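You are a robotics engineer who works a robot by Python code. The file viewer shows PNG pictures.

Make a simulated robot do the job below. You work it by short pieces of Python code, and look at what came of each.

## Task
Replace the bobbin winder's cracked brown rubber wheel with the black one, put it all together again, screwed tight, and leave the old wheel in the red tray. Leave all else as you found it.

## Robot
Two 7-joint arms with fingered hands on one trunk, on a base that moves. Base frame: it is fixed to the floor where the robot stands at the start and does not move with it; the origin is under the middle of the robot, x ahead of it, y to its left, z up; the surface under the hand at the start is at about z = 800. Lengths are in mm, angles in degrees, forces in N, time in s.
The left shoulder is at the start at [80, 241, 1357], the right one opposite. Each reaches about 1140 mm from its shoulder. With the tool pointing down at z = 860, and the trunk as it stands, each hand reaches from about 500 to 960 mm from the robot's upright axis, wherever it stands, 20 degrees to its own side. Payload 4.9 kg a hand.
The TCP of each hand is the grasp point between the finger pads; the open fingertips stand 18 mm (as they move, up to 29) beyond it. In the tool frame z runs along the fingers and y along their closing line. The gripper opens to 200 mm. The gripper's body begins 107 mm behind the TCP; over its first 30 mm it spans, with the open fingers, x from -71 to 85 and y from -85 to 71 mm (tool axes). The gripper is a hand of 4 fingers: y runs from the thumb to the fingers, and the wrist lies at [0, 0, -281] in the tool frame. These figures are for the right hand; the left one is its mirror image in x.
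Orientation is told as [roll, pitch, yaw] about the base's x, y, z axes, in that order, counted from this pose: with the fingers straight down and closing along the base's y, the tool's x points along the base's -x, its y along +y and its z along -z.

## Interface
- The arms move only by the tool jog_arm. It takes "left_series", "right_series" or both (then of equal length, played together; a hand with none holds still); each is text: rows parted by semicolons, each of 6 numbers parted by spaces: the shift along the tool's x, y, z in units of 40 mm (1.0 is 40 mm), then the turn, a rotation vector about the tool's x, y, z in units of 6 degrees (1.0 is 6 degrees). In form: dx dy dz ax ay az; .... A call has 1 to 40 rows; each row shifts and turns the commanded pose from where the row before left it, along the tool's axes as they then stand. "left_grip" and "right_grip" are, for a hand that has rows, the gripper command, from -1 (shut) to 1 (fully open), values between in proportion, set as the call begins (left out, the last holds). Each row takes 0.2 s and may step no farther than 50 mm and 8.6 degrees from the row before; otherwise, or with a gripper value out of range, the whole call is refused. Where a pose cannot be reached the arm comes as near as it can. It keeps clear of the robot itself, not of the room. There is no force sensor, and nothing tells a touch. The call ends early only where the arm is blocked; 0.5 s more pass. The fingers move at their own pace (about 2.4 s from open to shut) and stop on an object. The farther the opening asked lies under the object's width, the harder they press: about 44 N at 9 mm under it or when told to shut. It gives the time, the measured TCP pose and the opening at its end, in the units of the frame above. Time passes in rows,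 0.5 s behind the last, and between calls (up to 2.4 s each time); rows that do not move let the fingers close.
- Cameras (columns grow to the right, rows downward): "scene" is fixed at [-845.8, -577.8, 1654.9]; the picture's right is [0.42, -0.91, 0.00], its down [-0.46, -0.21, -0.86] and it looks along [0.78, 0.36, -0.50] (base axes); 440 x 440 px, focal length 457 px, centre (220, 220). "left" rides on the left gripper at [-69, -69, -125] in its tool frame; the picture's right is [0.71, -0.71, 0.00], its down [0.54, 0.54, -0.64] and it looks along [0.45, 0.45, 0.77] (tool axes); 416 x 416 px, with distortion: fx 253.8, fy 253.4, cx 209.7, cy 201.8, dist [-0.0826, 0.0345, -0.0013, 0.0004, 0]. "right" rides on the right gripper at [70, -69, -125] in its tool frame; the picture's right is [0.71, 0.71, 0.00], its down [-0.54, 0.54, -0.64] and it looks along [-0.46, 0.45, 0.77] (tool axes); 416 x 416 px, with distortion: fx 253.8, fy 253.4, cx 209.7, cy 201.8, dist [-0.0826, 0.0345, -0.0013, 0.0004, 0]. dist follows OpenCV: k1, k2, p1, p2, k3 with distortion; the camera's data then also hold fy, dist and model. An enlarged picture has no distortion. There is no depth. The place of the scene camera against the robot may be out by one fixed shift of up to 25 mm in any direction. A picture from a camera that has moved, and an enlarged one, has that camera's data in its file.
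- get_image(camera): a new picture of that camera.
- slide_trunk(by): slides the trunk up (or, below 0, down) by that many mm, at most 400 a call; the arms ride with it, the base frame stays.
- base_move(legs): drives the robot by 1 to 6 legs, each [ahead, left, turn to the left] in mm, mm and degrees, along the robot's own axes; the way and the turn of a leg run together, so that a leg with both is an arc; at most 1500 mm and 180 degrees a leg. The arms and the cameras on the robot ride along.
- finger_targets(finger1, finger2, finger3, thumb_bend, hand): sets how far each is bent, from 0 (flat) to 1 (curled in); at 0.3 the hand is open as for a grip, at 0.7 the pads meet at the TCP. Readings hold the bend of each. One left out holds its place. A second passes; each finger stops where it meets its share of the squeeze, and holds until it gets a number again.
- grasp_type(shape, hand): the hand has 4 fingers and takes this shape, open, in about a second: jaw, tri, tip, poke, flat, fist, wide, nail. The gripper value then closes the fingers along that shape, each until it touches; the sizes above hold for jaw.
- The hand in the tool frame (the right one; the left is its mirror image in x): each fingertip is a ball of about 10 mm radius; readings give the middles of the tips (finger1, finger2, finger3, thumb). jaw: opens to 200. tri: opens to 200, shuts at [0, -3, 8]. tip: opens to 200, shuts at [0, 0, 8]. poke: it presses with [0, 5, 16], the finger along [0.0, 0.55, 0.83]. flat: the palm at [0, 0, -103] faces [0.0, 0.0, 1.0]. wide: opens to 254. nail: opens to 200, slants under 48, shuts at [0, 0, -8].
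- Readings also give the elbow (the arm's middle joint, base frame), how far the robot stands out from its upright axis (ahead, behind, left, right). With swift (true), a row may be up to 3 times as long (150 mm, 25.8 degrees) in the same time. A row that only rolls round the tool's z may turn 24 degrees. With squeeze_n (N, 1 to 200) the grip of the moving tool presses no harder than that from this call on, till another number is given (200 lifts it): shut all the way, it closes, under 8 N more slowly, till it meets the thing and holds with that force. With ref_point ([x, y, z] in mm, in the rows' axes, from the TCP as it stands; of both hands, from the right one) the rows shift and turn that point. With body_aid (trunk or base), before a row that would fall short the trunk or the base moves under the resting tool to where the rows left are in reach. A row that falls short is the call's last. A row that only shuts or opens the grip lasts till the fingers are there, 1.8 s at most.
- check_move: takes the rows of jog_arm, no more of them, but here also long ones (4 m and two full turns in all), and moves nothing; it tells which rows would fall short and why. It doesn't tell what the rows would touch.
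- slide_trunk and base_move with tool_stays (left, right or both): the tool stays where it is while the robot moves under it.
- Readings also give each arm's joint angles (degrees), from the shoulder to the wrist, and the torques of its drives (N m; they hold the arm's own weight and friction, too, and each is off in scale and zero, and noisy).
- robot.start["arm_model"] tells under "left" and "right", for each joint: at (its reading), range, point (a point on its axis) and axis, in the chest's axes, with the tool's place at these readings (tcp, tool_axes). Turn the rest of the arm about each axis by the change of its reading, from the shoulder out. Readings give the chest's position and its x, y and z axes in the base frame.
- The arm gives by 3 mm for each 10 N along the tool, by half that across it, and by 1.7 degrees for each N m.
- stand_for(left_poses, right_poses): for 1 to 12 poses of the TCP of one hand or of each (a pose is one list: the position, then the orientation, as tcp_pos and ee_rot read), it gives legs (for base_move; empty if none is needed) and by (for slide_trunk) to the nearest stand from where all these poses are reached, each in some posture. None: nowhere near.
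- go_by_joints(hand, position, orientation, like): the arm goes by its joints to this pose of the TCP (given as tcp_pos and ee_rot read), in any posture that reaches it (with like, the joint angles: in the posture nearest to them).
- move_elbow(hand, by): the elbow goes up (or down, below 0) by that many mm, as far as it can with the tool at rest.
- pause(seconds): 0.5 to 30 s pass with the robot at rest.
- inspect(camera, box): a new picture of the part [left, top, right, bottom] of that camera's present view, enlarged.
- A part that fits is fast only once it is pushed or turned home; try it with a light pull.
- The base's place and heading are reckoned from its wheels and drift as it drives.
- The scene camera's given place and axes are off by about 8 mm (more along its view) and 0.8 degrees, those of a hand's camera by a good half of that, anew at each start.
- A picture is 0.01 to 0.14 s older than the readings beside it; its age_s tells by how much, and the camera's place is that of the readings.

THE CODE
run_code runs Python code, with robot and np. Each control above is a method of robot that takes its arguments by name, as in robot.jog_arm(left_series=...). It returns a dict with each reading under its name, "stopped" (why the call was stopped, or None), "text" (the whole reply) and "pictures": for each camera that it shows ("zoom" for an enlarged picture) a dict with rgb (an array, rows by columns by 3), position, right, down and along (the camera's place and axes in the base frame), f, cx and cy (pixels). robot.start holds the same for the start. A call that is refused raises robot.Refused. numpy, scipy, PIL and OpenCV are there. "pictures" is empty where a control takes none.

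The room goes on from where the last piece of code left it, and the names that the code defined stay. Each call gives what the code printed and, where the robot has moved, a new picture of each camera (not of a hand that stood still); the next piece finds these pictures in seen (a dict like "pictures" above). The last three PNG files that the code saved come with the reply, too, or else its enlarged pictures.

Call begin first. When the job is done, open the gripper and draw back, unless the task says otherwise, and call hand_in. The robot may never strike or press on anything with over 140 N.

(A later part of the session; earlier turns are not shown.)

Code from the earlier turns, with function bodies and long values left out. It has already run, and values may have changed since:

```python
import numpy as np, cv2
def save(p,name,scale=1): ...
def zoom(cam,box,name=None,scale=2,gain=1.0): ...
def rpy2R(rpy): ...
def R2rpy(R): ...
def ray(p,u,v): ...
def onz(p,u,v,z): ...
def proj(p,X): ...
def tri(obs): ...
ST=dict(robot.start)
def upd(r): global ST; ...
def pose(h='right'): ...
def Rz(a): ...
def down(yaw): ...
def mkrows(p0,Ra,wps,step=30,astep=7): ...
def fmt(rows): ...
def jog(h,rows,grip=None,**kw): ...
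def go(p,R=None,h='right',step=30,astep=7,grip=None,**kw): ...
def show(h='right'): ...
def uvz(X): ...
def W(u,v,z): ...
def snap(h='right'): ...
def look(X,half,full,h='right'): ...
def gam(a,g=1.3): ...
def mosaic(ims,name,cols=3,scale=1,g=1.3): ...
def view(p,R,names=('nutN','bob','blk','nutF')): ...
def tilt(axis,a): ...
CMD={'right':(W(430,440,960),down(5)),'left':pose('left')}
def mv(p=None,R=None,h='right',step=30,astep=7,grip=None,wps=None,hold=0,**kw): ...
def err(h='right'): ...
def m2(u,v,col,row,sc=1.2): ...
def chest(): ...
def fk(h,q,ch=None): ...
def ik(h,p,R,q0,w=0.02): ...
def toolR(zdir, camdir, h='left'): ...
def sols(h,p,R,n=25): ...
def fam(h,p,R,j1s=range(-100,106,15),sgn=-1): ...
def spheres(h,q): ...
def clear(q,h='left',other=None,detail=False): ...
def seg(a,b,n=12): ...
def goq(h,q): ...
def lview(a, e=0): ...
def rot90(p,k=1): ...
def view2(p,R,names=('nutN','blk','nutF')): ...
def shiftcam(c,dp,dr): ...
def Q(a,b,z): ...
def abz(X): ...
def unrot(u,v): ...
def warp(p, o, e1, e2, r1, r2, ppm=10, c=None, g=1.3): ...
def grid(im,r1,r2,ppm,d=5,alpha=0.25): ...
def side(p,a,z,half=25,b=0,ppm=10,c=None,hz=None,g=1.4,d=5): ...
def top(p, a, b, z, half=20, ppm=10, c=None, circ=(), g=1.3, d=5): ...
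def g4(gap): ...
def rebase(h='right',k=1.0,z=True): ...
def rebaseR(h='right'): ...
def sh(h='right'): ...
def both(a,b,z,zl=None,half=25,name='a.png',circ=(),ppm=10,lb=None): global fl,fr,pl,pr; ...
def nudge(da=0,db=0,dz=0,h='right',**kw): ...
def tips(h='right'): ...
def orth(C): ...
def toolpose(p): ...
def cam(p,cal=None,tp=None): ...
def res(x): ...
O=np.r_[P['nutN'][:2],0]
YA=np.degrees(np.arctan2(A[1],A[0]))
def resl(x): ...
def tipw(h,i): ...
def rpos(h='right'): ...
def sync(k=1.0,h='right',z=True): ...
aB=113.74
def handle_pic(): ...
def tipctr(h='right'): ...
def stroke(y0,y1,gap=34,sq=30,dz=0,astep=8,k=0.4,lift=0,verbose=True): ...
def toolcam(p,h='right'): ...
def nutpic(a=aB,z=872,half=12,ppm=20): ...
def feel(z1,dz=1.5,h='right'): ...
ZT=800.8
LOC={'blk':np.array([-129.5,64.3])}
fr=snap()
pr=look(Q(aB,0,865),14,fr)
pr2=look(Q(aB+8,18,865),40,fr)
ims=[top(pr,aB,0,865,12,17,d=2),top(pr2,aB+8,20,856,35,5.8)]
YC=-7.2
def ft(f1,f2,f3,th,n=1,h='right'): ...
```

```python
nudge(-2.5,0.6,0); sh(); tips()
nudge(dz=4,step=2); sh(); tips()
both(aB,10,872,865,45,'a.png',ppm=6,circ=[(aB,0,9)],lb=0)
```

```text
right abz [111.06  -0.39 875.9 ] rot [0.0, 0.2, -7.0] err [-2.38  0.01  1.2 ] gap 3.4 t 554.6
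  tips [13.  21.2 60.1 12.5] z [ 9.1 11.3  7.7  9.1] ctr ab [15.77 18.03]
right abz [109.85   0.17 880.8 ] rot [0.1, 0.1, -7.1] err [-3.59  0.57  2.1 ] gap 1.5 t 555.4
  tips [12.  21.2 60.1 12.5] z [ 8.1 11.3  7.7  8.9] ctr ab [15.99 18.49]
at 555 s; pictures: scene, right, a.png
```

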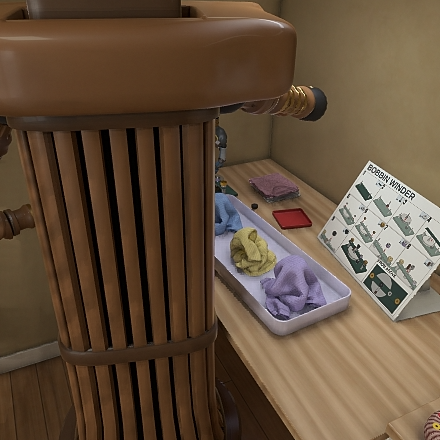

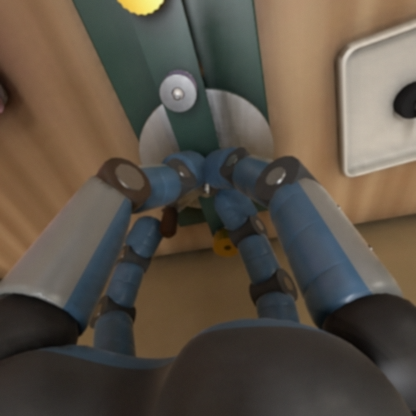

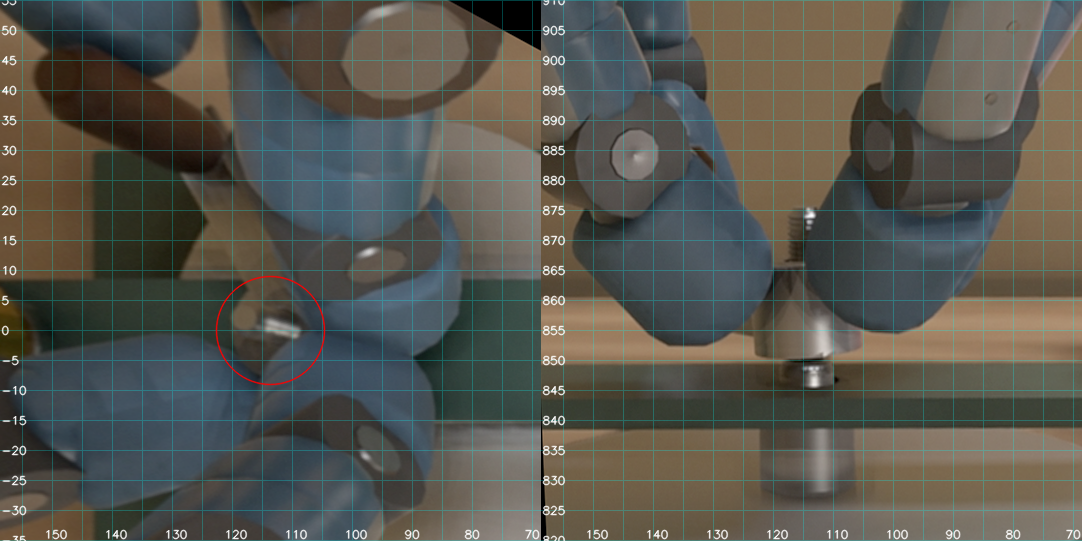

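```python
ft(0.625,0.625,0.46,0.625,2); tips(); sh(); print(sync(0))
mv(hold=2); sh()
both(aB,10,865,865,45,'a.png',ppm=6,circ=[(aB,0,9)],lb=0)
```

```text
tips [28.8 29.7 68.1 29.5] z [7.7 7.9 7.8 8.2] ctr ab [10.09 16.86]
right abz [112.06  -0.4  881.7 ] rot [0.2, 0.0, -7.1] err [-1.38 -0.    3.  ] gap 26.4 t 557.6
[-1.7   0.12  2.85]
right abz [112.06  -0.4  881.7 ] rot [0.2, 0.0, -7.1] err [-1.38 -0.    3.  ] gap 26.9 t 558.3
at 558 s; pictures: scene, right, a.png
```

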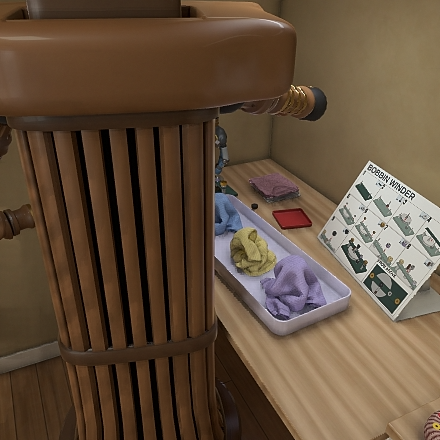

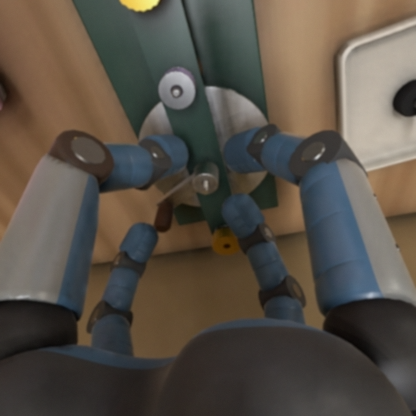

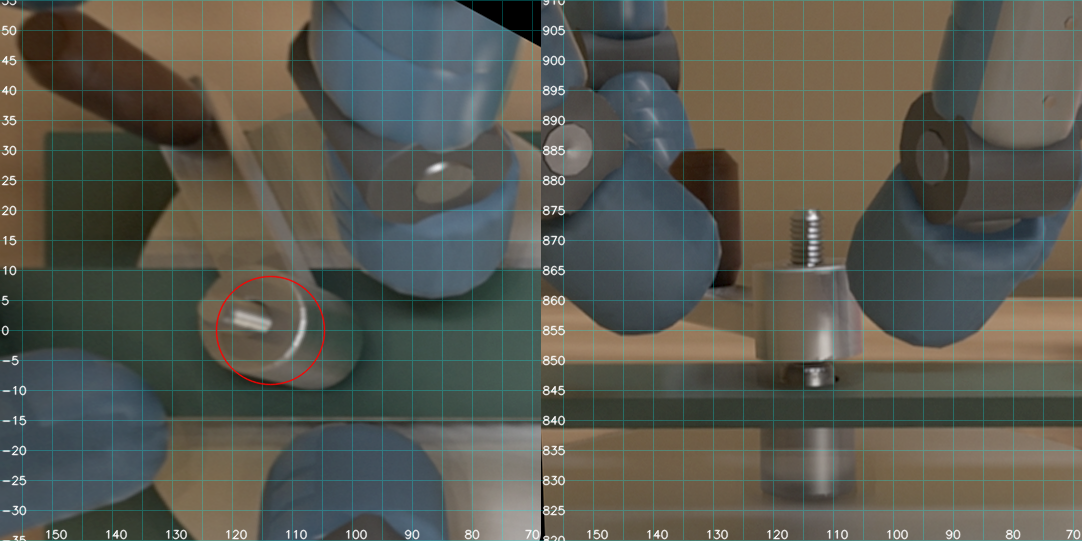

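```python
sync(1.0)
mv(Q(114.8,0.8,875),down(YC-1),squeeze_n=28); print(sync(0.7))
mv(Q(114.8,0.8,870.3)); print(sync(0.0))
ft(0.65,0.65,0.485,0.65,2); tips()
ft(0.74,0.74,0.6,0.74,3); tips(); print(ST['right_fingertips']); sh()
both(aB,10,866,865,45,'a.png',ppm=6,circ=[(aB,0,9)],lb=0)
nudge(dz=5,step=2.5); sh(); tips()
both(aB,10,871,865,45,'b.png',ppm=6,circ=[(aB,0,9)],lb=0)
```

```text
[-0.11 -1.12  0.18]
[-0.41  0.64 -0.61]
  tips [21.8 21.9 65.7 22.2] z [7.9 8.1 7.5 8.9] ctr ab [10.75 19.14]
  tips [17.3 24.7 52.5  9.2] z [ 9.  10.1 11.7  8.2] ctr ab [15.41 11.5 ]
[[17.3, 1.3, 9.0], [0.4, 24.7, 10.1], [-52.5, -0.4, 11.7], [0.4, -9.2, 8.2]]
right abz [110.67   5.98 870.3 ] rot [-0.4, 0.0, -8.2] err [-4.13  5.18  0.  ] gap 5.1 t 564.0
right abz [111.43   4.51 873.3 ] rot [-0.4, 0.0, -8.2] err [-3.37  3.71 -2.  ] gap 4.4 t 564.7
  tips [17.1 24.7 53.4  9.2] z [ 8.7 10.1 12.7  8.2] ctr ab [15.68 11.98]
at 565 s; pictures: scene, right, a.png, b.png
```

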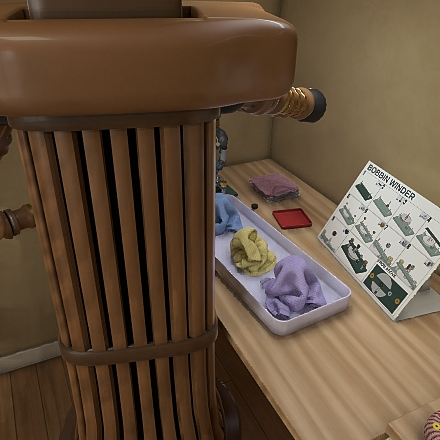

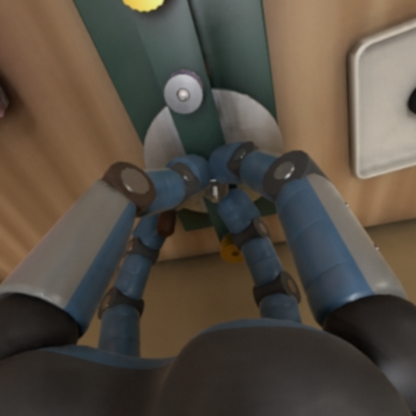

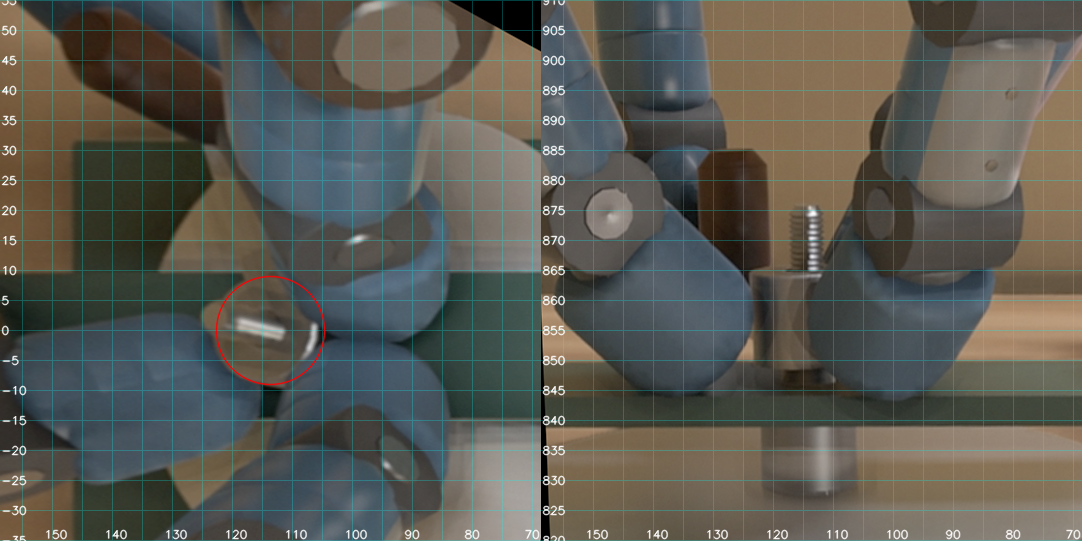

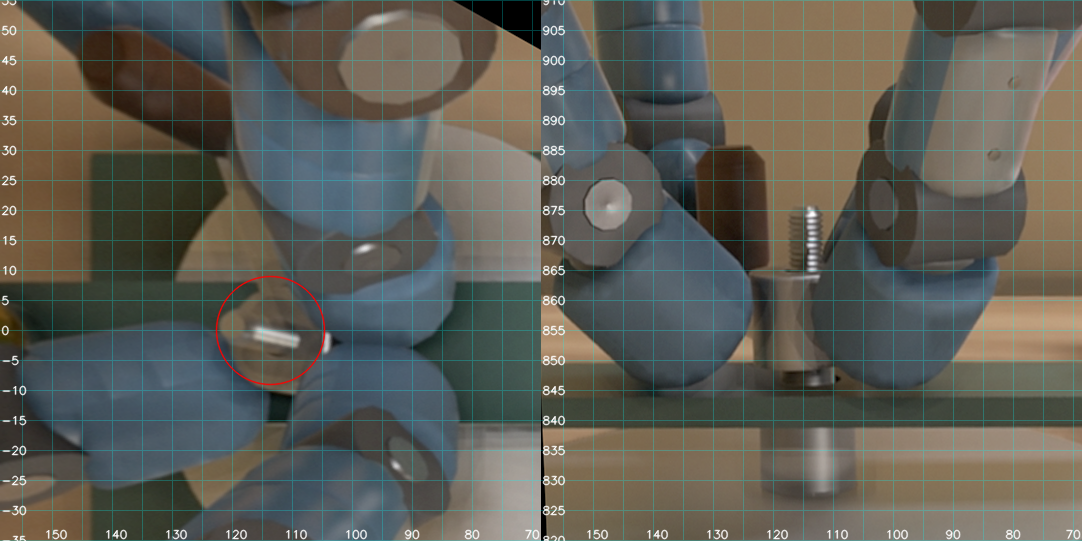

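```python
ft(0.61,0.61,0.44,0.61,2); tips(); sh()
sync(1.0); nudge(dz=60,step=12); sh()
mv(Q(140,0,945),down(YA-45),grip=0.2,hold=3)
fr=snap(); pr2=look(Q(aB+8,18,865),40,fr); fl=snap('left'); pl=look(Q(aB,0,860),35,fl,'left')
mosaic([top(pr2,aB+8,20,856,35,8),side(pl,aB,860,30,ppm=9)],'a.png',2,1,1)
```

```text
tips [31.2 32.1 73.8 33.4] z [8.3 7.5 8.  9.3] ctr ab [ 9.96 18.84]
right abz [113.83   1.89 874.6 ] rot [0.0, 0.0, -8.1] err [-0.97  1.09 -0.7 ] gap 30.6 t 566.8
right abz [114.57   1.7  933.2 ] rot [0.0, 0.0, -8.2] err [ 0.52  0.31 -1.5 ] gap 30.6 t 568.2
at 570 s; pictures: scene, right, a.png
```

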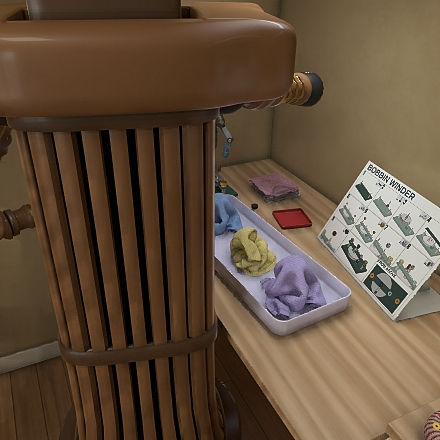

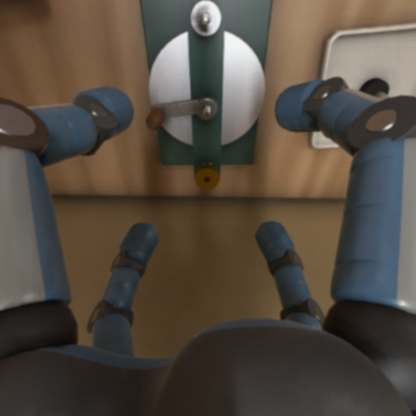

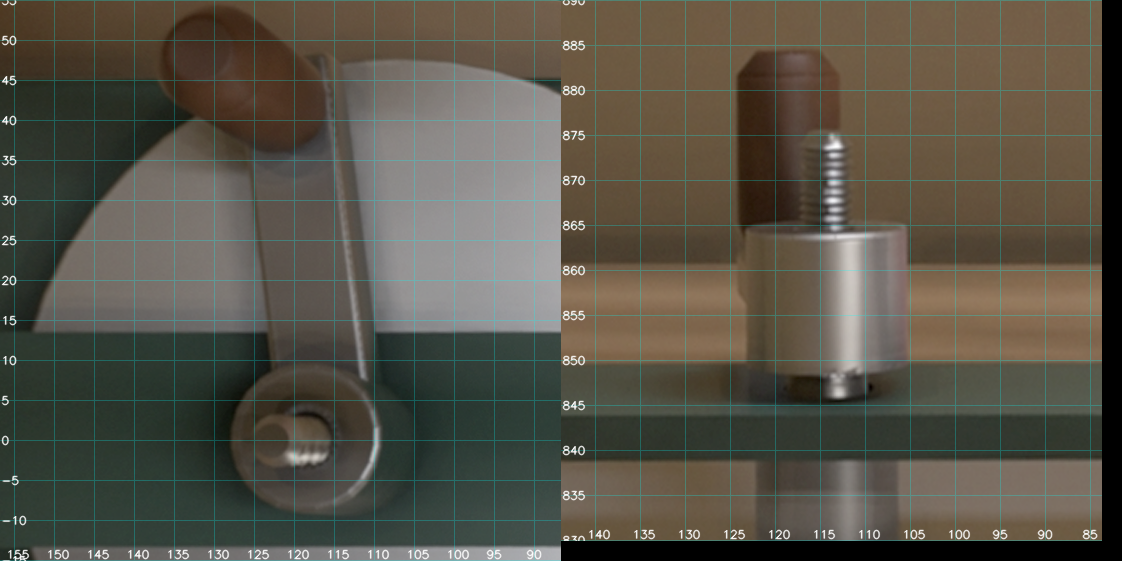

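```python
YC=-31.2
mv(Q(aB,0,945),down(YC)); upd(robot.grasp_type(shape='tip',hand='right')); mv(grip=g4(34),hold=2); print(sync(0.8))
mv(Q(aB,0,895),step=15); print(sync(0.6))
mv(Q(aB,0,877),step=8); print(sync(0.5))
mv(Q(aB,0,869),step=8); print(sync(0.0))
both(aB,5,865,865,30,'a.png',ppm=8,circ=[(aB,0,9)],lb=0)
mv(grip=-1,squeeze_n=14); mv(hold=1); sh(); print(ST['right_fingertips'])
nudge(dz=6,step=2); sh(); print(ST['right_fingertips'])
both(aB,5,870,865,30,'b.png',ppm=8,circ=[(aB,0,9)],lb=0)
```

```text
[0.7  0.09 1.02]
[ 0.73  1.03 -0.83]
[ 0.64 -0.3  -0.15]
[ 0.74  0.01 -1.32]
right abz [114.49   0.12 867.9 ] rot [-0.1, 0.0, -31.2] err [ 0.75  0.12 -1.1 ] gap 16.3 t 580.8
[[117.9, -0.1, 4.9], [1.8, 14.9, 6.4], [-123.6, -0.6, 4.6], [-0.6, -15.9, 7.1]]
right abz [114.56   0.7  874.  ] rot [-0.1, 0.0, -31.2] err [ 0.82  0.7  -1.  ] gap 16.3 t 581.9
[[115.1, -0.5, 6.0], [1.8, 14.9, 6.4], [-123.3, -0.1, 4.0], [-0.6, -15.9, 7.1]]
at 582 s; pictures: scene, right, a.png, b.png
```

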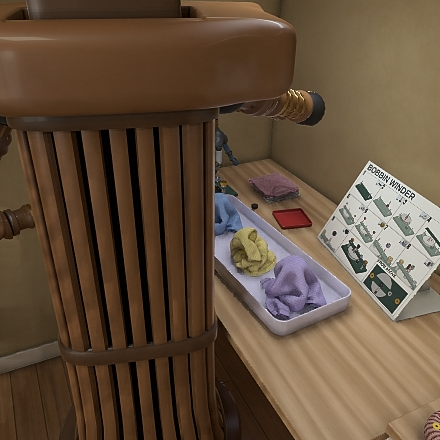

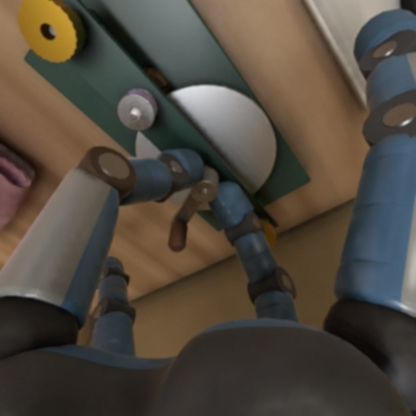

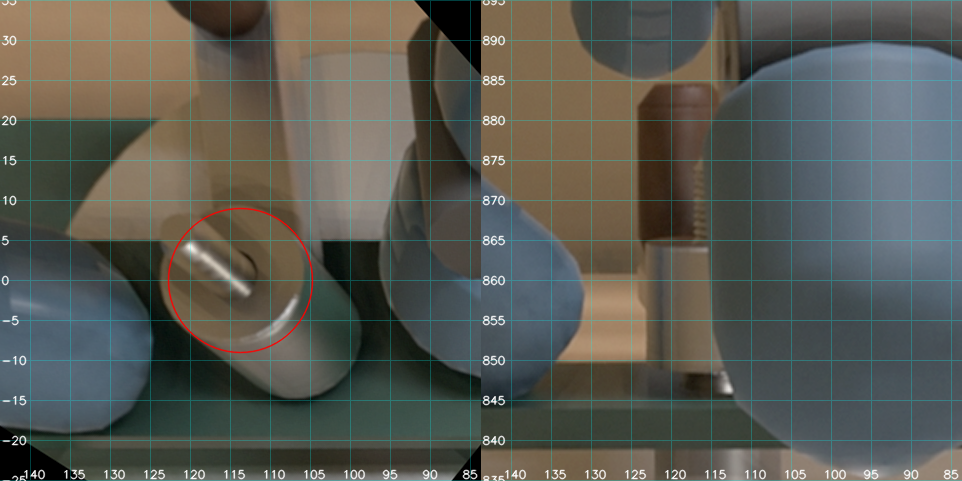

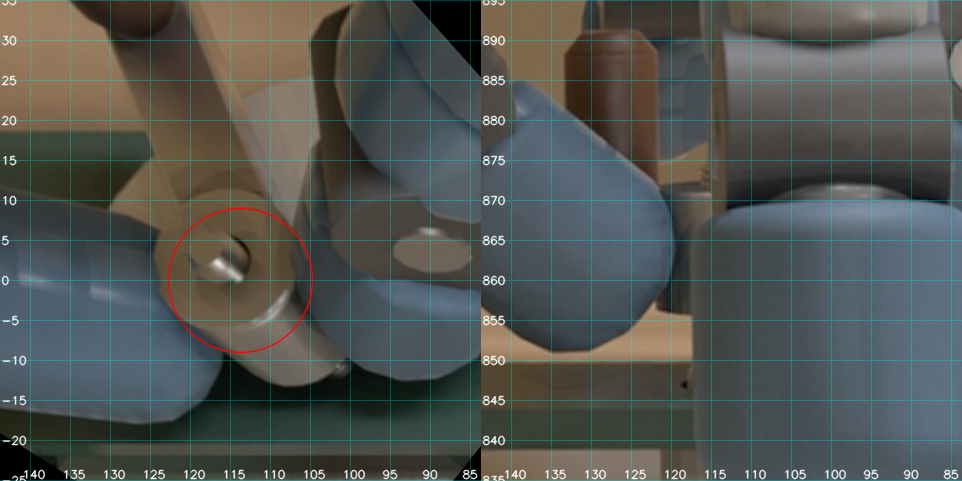

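```python
nudge(dz=24,step=4); sh(); print(ST['right_fingertips'])
nudge(dz=40,step=15)
fl=snap('left'); fr=snap(); ims=[side(look(Q(aB,0,900),60,fl,'left'),aB,900,55,ppm=4,d=10)]
mv(Q(128,228,930),down(-7.7),step=20); print(sync(0.8)); print([tipw('right',i) for i in range(4)])
mv(Q(128,228,850),step=20); print(sync(0.8)); ims.append(snap())
mosaic(ims,'a.png',2,1,1.2)
```

```text
right abz [114.57   0.56 897.9 ] rot [-0.1, 0.0, -31.2] err [ 0.83  0.56 -1.1 ] gap 16.3 t 583.7
[[115.1, -0.5, 6.0], [-1.1, 15.1, 7.4], [-123.3, -0.1, 4.0], [-0.6, -15.9, 7.1]]
[-1.96 -2.52  0.83]
[array([ 68.75, 126.69, 925.5 ]), array([138.9 , 218.98, 924.85]), array([188.32, 332.94, 927.5 ]), array([113.27, 234.59, 924.46])]
[ 0.47  1.82 -2.56]
at 590 s; pictures: scene, right, a.png
```

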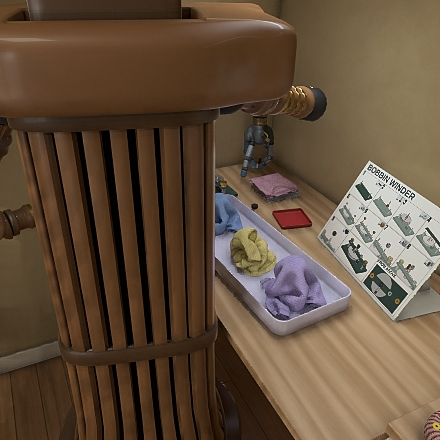

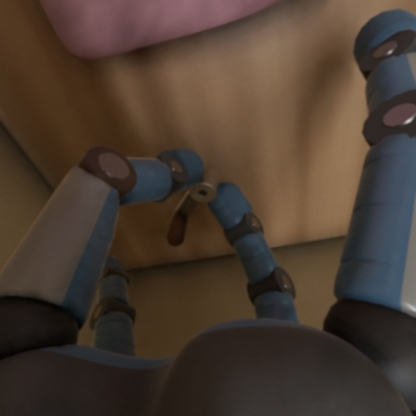

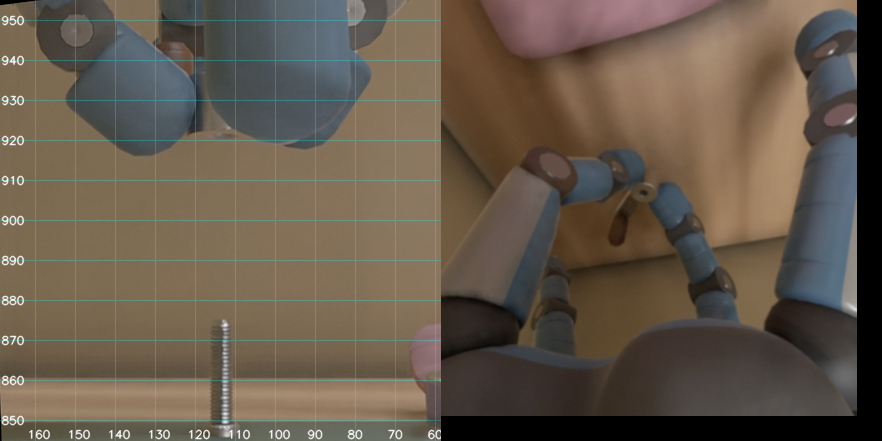

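```python
def touch(zmin,dz=1.5,h='right',verbose=True,back=True):
    zs=[rpos(h)[2]]; cz=[CMD[h][0][2]]
    while CMD[h][0][2]>zmin+1e-6:
        nudge(dz=-min(dz,CMD[h][0][2]-zmin),h=h); zs.append(rpos(h)[2]); cz.append(CMD[h][0][2])
        if len(zs)>=3 and zs[-3]-zs[-1]<0.3*(cz[-3]-cz[-1]) and zs[-2]-zs[-1]<0.4*(cz[-2]-cz[-1]) and zs[-1]-cz[-1]>2.2:
            if verbose: print('contact at',round(zs[-1],1),[(round(c,1),round(z,1)) for c,z in zip(cz,zs)][-5:])
            if back: nudge(dz=zs[-1]-cz[-1]-1.0,h=h)
            return zs[-1]
    if verbose: print('no contact',[(round(c,1),round(z,1)) for c,z in zip(cz,zs)][-5:])
mv(Q(128,228,826),step=10); print(sync(0.6))
touch(811)
mv(grip=g4(36)); nudge(dz=45,step=10)
upd(robot.grasp_type(shape='jaw',hand='right')) if False else None
fr=snap(); pr=look(Q(135,240,810),45,fr); mosaic([top(pr,135,240,ZT+15,35,7,circ=[(128,228,9)]),fr],'a.png',2,1,1)
```

```text
[0.1  0.75 0.46]
contact at 817.5 [(np.float64(820.3), np.float64(819.6)), (np.float64(818.8), np.float64(818.3)), (np.float64(817.3), np.float64(818.2)), (np.float64(815.8), np.float64(817.9)), (np.float64(814.3), np.float64(817.5))]
at 598 s; pictures: scene, right, a.png
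```

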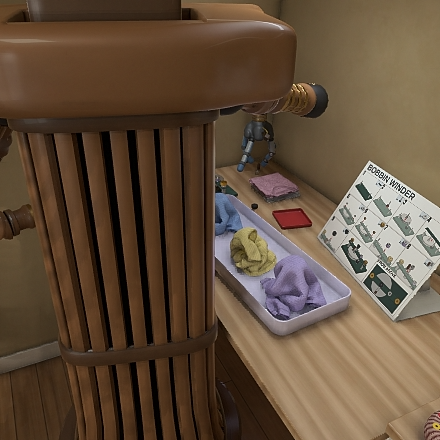

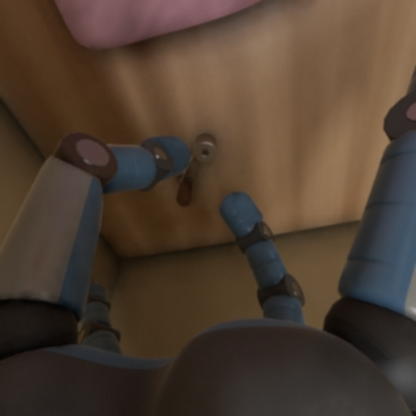

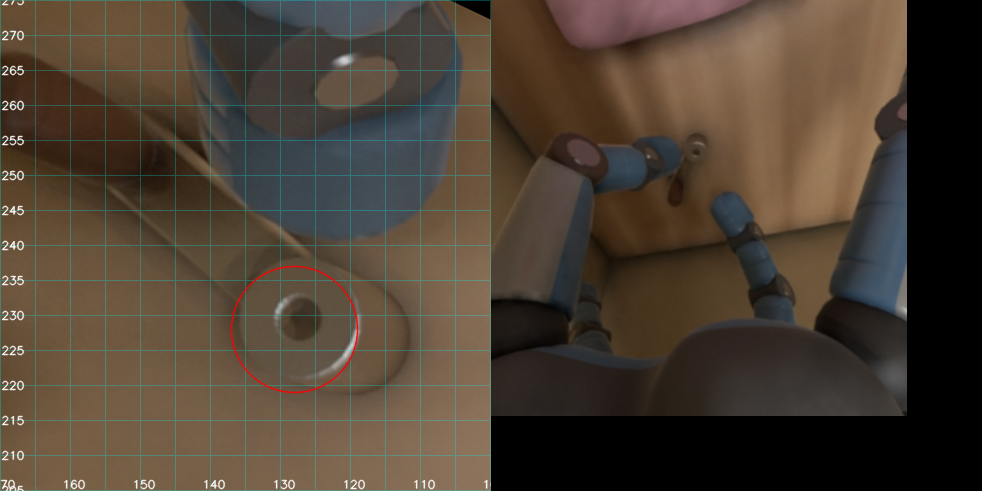

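```python
LOC['crank']=np.array([127.6,229.6])
mv(Q(110,200,940),step=20); upd(robot.grasp_type(shape='jaw',hand='right'))
Y45=YA-45; aW=51.3
def approach(a,b,z,yaw,gap,zs=(45,14),k=(0.8,0.6),step=25):
    mv(Q(a,b,z+zs[0]),down(yaw),grip=g4(gap),step=step); mv(grip=g4(gap)); e=[sync(k[0])]
    mv(Q(a,b,z+zs[1]),step=12); e.append(sync(k[1]))
    mv(Q(a,b,z),step=7); e.append(sync(0)); print('approach',*e)
mv(Q(aW,0,945),down(Y45),grip=g4(36),step=25)
approach(aW,0,867,Y45,34)
both(aW,0,862,858,25,'a.png',circ=[(aW,0,10.2)])
mv(grip=-1,squeeze_n=10); mv(hold=1); sh(); tips()
nudge(dz=6,step=2); sh()
both(aW,0,868,862,25,'b.png',circ=[(aW,0,10.2)])
```

```text
approach [3.65 0.89 0.17] [ 0.02 -1.14  0.69] [-0.48  0.44  0.97]
right abz [ 51.69   0.64 866.8 ] rot [0.2, 0.0, 7.2] err [ 0.39  0.64 -0.2 ] gap 21.4 t 608.0
  tips [15.7 16.2 17.9 19.1] z [7.3 6.8 7.  6. ] ctr ab [-0.25  1.8 ]
right abz [ 51.66  -1.36 871.2 ] rot [0.2, 0.0, 7.2] err [ 0.36 -1.36 -1.8 ] gap 21.4 t 608.8
at 609 s; pictures: scene, right, a.png, b.png
```

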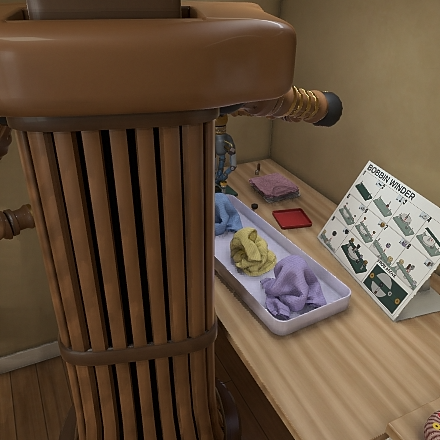

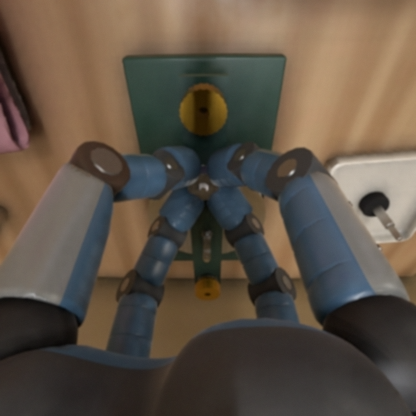

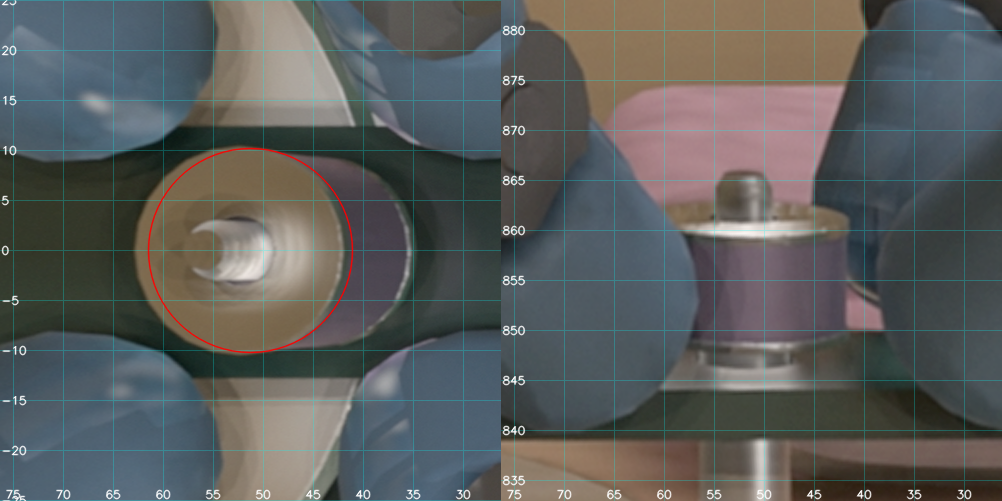

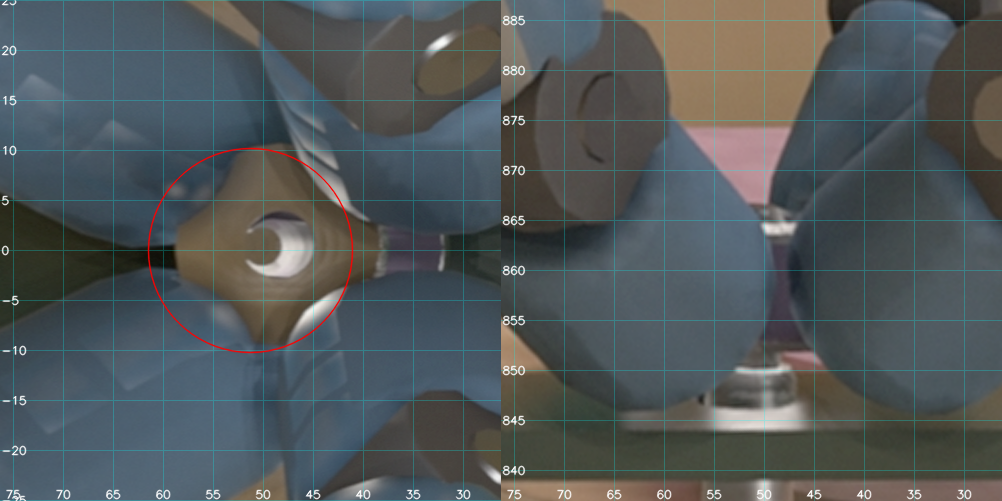

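```python
nudge(dz=20,step=3); sh(); tips(); nudge(dz=10)
both(aW,0,895,875,25,'a.png',circ=[(aW,0,10.2)])
```

```text
right abz [ 49.35  -0.59 894.8 ] rot [0.1, 0.0, 7.2] err [-1.95 -0.59  1.8 ] gap 21.9 t 610.5
  tips [15.8 14.7 18.2 19.1] z [7.3 5.7 5.7 6. ] ctr ab [-0.71  2.4 ]
at 611 s; pictures: scene, right, a.png
```

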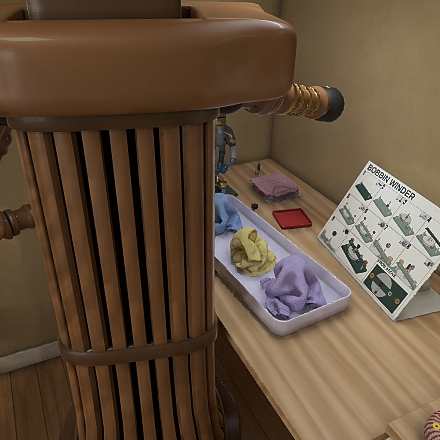

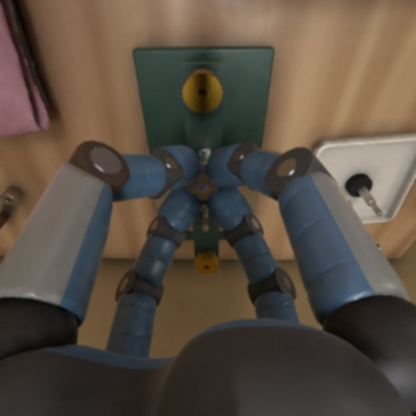

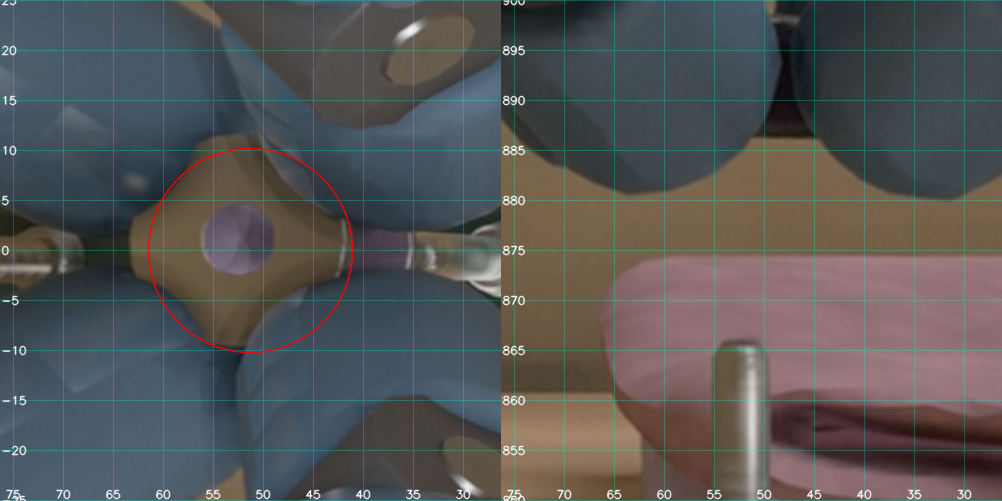

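```python
def put(a,b,zc,yaw=None,gap=38,hi=935,up=35):
    R=None if yaw is None else down(yaw)
    p=CMD['right'][0].copy(); 
    if p[2]<hi: p[2]=hi; mv(p,step=15)
    mv(Q(a,b,hi),R,step=22); sync(0.8)
    mv(Q(a,b,zc+30),step=20); sync(0.8)
    mv(Q(a,b,zc+6),step=10); print(sync(0.6))
    z=touch(zc-8)
    print(abz(rpos())); mv(grip=g4(gap)); nudge(dz=up,step=10)
put(82,298,818.5,Y45,gap=34)
fr=snap(); pr=look(Q(82,298,810),25,fr); mosaic([top(pr,82,298,ZT+11,20,10,circ=[(82,298,10.2)],g=1.6),fr],'a.png',2,1,1)
```

```text
[-0.64 -1.2  -0.56]
contact at 817.4 [(np.float64(819.7), np.float64(820.8)), (np.float64(818.2), np.float64(818.5)), (np.float64(816.7), np.float64(818.1)), (np.float64(815.2), np.float64(817.6)), (np.float64(813.7), np.float64(817.4))]
[ 82.81 296.91 817.45]
at 626 s; pictures: scene, right, a.png
```

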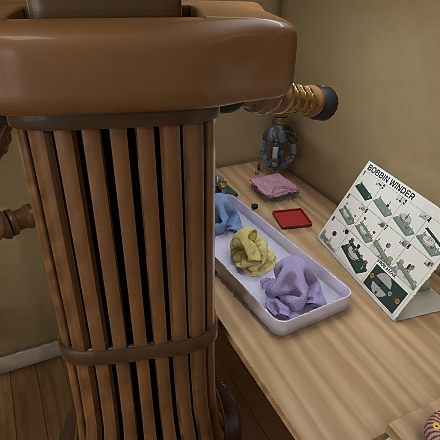

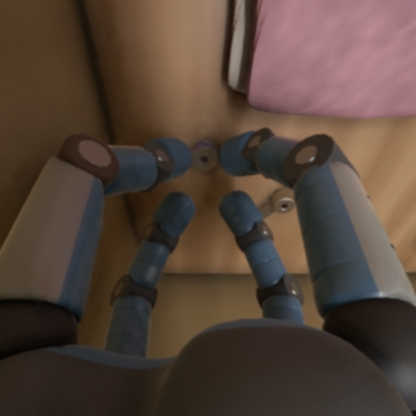

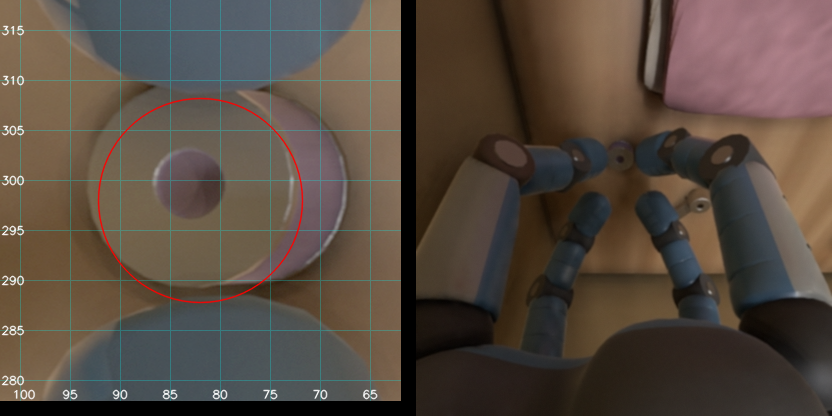

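```python
LOC['bob']=np.array([83,299.6])
nudge(dz=85,step=20)
mv(Q(0,0,935),down(YA-135),step=25,grip=g4(36))
approach(0,0,870,YA-135,36)
def curyaw(): return R2rpy(CMD['right'][1])[2]
def turn(y1,dz=0,astep=8,dp=None,y0=None,**kw):
    y0=curyaw() if y0 is None else y0; p=CMD['right'][0].copy(); n=max(1,int(np.ceil(abs(y1-y0)/80)))
    d=np.array([0,0,dz])+(0 if dp is None else dp)
    return mv(wps=[(p+d*(i+1)/n,down(y0+(y1-y0)*(i+1)/n)) for i in range(n)],astep=astep,**kw)
def lpic(a,z,half=16,ppm=14,d=2,hz=None):
    fl=snap('left'); return side(look(Q(a,0,z),half,fl,'left'),a,z,half,ppm=ppm,g=1.6,d=d,hz=hz)
ims=[lpic(0,857)]
mv(grip=-1,squeeze_n=35); sh(); tips()
for y in (YA-105,YA-75,YA-45,YA+45):
    turn(y,dz=0.1); sh(); print(ST['right_fingertips'],ST['right_joint torques'][-1])
mv(grip=g4(36)); ims.append(lpic(0,857))
mosaic(ims,'a.png',2,1,1)
```

```text
approach [0.51 0.61 0.01] [ 0.74 -0.68  1.25] [-0.16 -0.47  0.01]
right abz [  0.16  -0.61 870.3 ] rot [-0.1, -0.2, -82.9] err [ 0.16 -0.61  0.3 ] gap 21.2 t 634.9
  tips [17.6 18.3 18.5 18.3] z [6.5 6.  7.2 7.5] ctr ab [-0.32  0.32]
right abz [  0.38  -0.66 870.4 ] rot [-0.1, 0.1, -52.8] err [ 0.38 -0.66  0.3 ] gap 21.3 t 636.1
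[[17.7, -0.2, 7.3], [0.8, 18.2, 6.7], [-17.0, 1.7, 7.8], [0.3, -18.3, 7.5]] 0.19
right abz [  0.48  -0.86 870.7 ] rot [-0.1, 0.2, -22.6] err [ 0.48 -0.86  0.5 ] gap 21.3 t 637.3
[[17.9, 1.8, 6.5], [-0.4, 18.6, 7.9], [-17.7, 0.6, 6.8], [0.3, -18.3, 7.5]] 0.08
right abz [  0.5  -1.  870.7] rot [0.2, 0.0, 7.4] err [ 0.5 -1.   0.4] gap 21.3 t 638.4
[[17.7, 1.8, 7.6], [0.6, 18.6, 7.0], [-18.5, 0.8, 6.6], [0.3, -18.3, 7.5]] 0.19
right abz [  1.56   0.21 871.4 ] rot [0.2, -0.2, 97.5] err [1.56 0.21 1.  ] gap 21.4 t 641.2
[[17.7, 1.8, 7.6], [0.6, 18.6, 7.0], [-18.5, 0.8, 6.6], [0.3, -18.3, 7.5]] 0.18
at 643 s; pictures: scene, right, a.png
```

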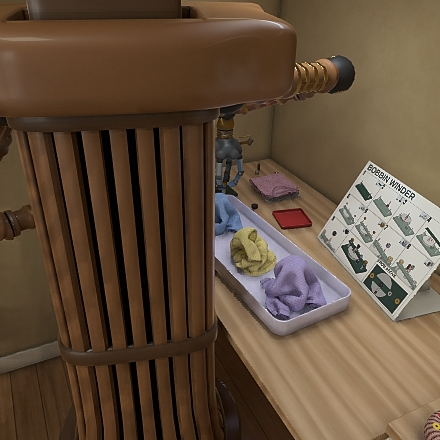

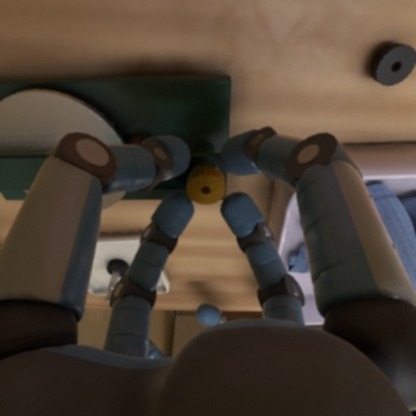

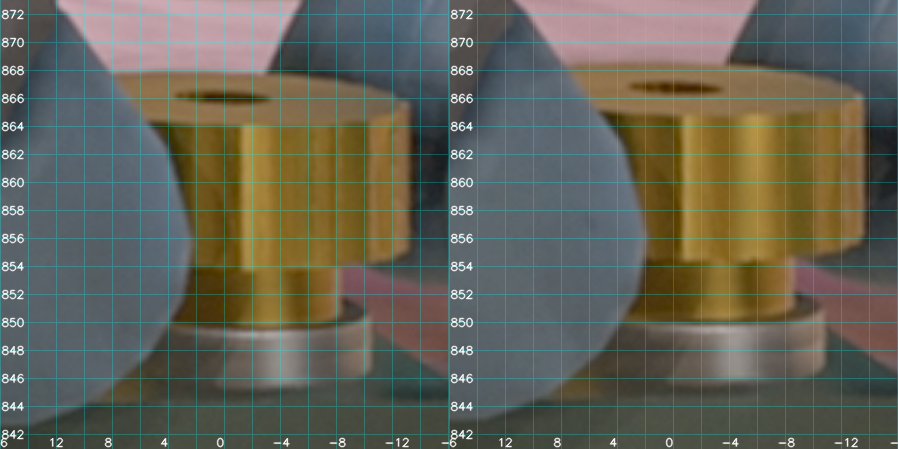

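```python
def bigstroke(a,z,y0,y1,dz,sq=15,lift=8,gap=35,b=0,release=True,verbose=True):
    # hand is open; go back to y0 above the nut, come down, grip, turn
    p=CMD['right'][0].copy()
    mv(p+[0,0,lift]); turn(y0,astep=22); sync(0.5)
    mv(Q(a,b,z)); 
    mv(grip=-1,squeeze_n=sq); c=tipctr(); e=rpos()
    turn(y1,dz=dz,y0=y0,dp=0.3*np.r_[c[:2],0])
    if verbose: print('at',abz(e),'ctr',abz(O+c)[:2],'end',abz(rpos()),ST['right_ee_rot'][2],'gap',ST['right_finger_gap'],'tq7',ST['right_joint torques'][-1],'lat',[ST['right_fingertips'][0][1],-ST['right_fingertips'][1][0],-ST['right_fingertips'][2][1]])
    if release: mv(grip=g4(gap))
ims=[]
for i in range(7):
    bigstroke(0,870.5+0.5*i,YA-135,YA+45,0.6); ims.append(lpic(0,858,12,12))
mosaic(ims,'a.png',4,1,1)
```

```text
at [  0.07  -0.87 869.28] ctr [-0.46  0.11] end [  0.4   -0.43 869.85] 97.3 gap 18.3 tq7 0.21 lat [-0.2, 0.5, 0.2]
at [  0.04   0.02 870.7 ] ctr [-0.35  0.07] end [  0.43   0.45 870.23] 97.3 gap 15.6 tq7 0.14 lat [-0.4, -0.4, 0.3]
at [ -0.01  -1.4  869.52] ctr [0.   0.28] end [ -0.18  -0.25 869.38] 97.6 gap 16.7 tq7 0.19 lat [0.3, -0.0, -1.1]
at [ -1.1   -0.94 870.82] ctr [0.28 0.57] end [  1.11  -0.67 870.64] 97.5 gap 16.1 tq7 0.23 lat [-0.2, -0.3, 0.3]
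at [  0.21  -0.94 872.23] ctr [-0.28  0.85] end [ -0.03  -0.33 872.38] 97.7 gap 18.2 tq7 0.24 lat [0.8, 0.5, 1.4]
at [ -0.94  -0.9  871.88] ctr [ 0.25 -0.25] end [ -0.08  -0.23 872.72] 97.5 gap 18.3 tq7 0.19 lat [-1.3, -0.7, 1.4]
at [  0.1   -0.04 871.37] ctr [ 0.18 -0.46] end [  0.53   0.06 872.09] 97.4 gap 18.7 tq7 0.18 lat [-0.8, 0.1, -0.2]
at 721 s; pictures: scene, a.png
```

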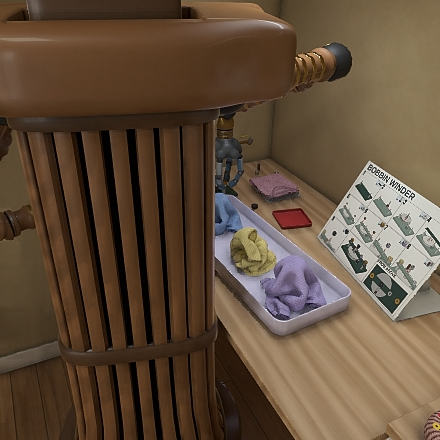

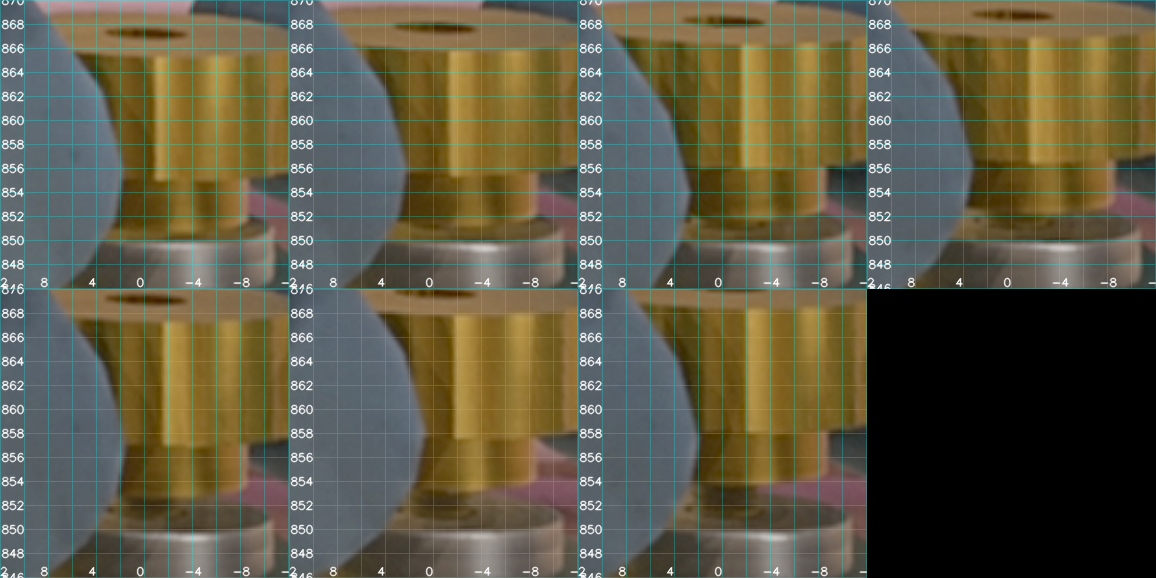

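```python
ims=[]
for i in range(3):
    bigstroke(0,875+0.5*i,YA-135,YA+45,0.6); ims.append(lpic(0,860,12,12))
mosaic(ims,'a.png',4,1,1)
```

```text
at [ -1.04   0.1  873.81] ctr [ 0.74 -0.18] end [  0.51   0.51 873.9 ] 97.5 gap 18.8 tq7 0.21 lat [-0.1, 0.9, 0.1]
at [ -1.02   0.51 874.18] ctr [ 1.31 -0.04] end [  1.14  -0.22 873.97] 97.6 gap 20.9 tq7 0.18 lat [0.0, 0.3, 0.2]
at [ -0.41   0.14 873.82] ctr [ 0.95 -0.53] end [  0.54   0.04 875.14] 97.5 gap 16.6 tq7 0.16 lat [0.2, 0.3, 0.5]
at 755 s; pictures: scene, a.png
```

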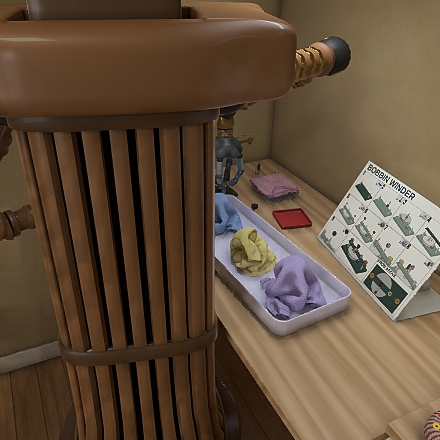

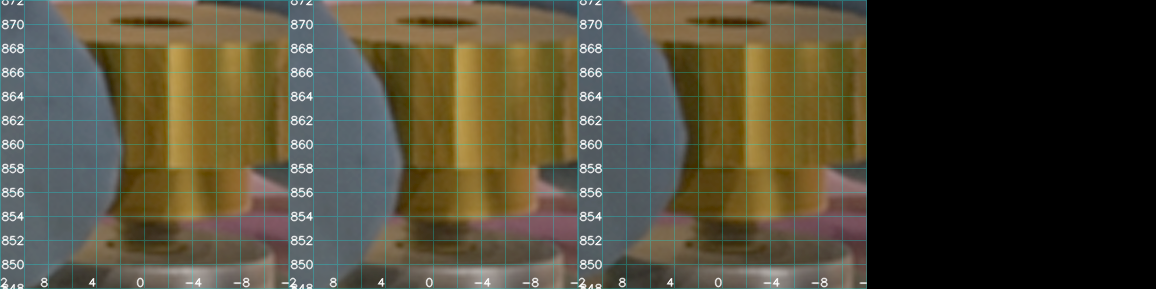

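```python
nudge(dz=8); turn(Y45,astep=22); sync(0.7); mv(Q(0,0,874.0)); print(sync(0))
mv(grip=-1,squeeze_n=14); sh(); tips()
nudge(dz=6,step=2); ims=[lpic(0,860,16,12)]; nudge(dz=14,step=3); ims.append(lpic(0,862,16,12)); nudge(dz=30,step=15); ims.append(lpic(0,855,16,12))
mosaic(ims,'a.png',3,1,1)
```

```text
[ 0.16 -0.04 -0.67]
right abz [  0.73  -0.54 873.7 ] rot [0.0, 0.3, 7.4] err [ 0.73 -0.54 -0.3 ] gap 19.0 t 759.6
  tips [19.2 20.1 19.7 17.4] z [8.  8.1 7.4 7.3] ctr ab [ 1.13 -0.78]
at 763 s; pictures: scene, right, a.png
```

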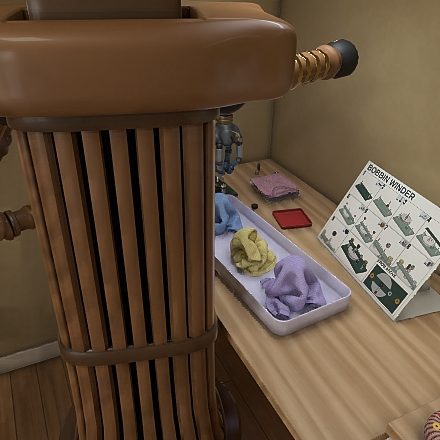

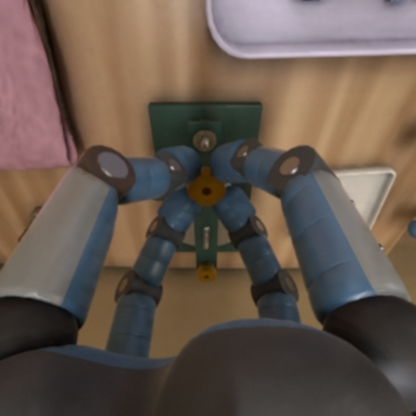

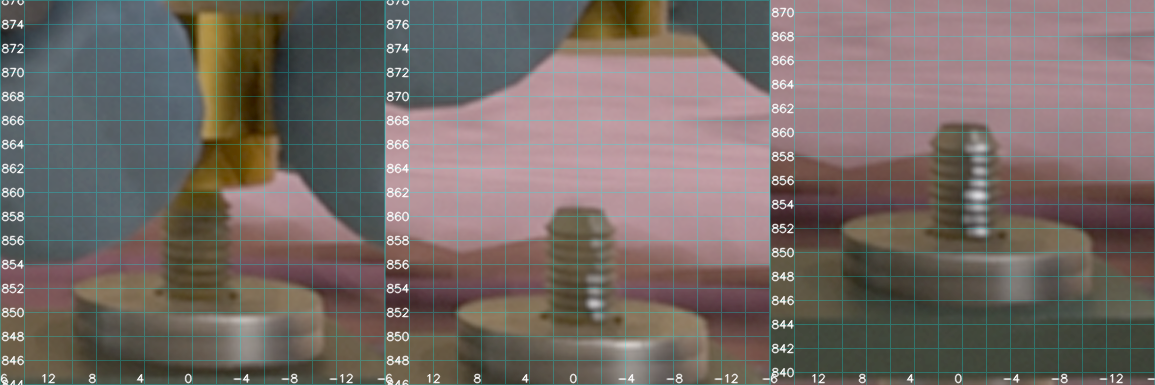

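```python
put(-85,93,819,YA-90,gap=38)
fr=snap(); pr=look(Q(-85,93,812),25,fr); ims=[top(pr,-85,93,ZT+15,20,10,circ=[(-85,93,12.5)],g=1.4)]
nudge(dz=85,step=20)
aF=183.66
mv(Q(140,0,935),down(Y45),step=25,grip=g4(35)); sync(0.8)
approach(aF,0,870,Y45,35)
fl=snap('left'); pl=look(Q(215,0,920),90,fl,'left'); ims.append(side(pl,215,930,70,ppm=3,hz=66,d=10)); ims.append(lpic(aF,857,16,12))
mosaic(ims,'a.png',3,1,1)
```

```text
[0.63 2.15 5.65]
contact at 818.9 [(np.float64(822.4), np.float64(820.3)), (np.float64(820.9), np.float64(819.4)), (np.float64(819.4), np.float64(819.1)), (np.float64(817.9), np.float64(818.9)), (np.float64(816.4), np.float64(818.9))]
[-84.02  94.93 818.93]
approach [ 1.43 -1.14  0.47] [-1.45  0.09 -1.55] [ 0.13 -0.84  0.79]
at 783 s; pictures: scene, right, a.png
```

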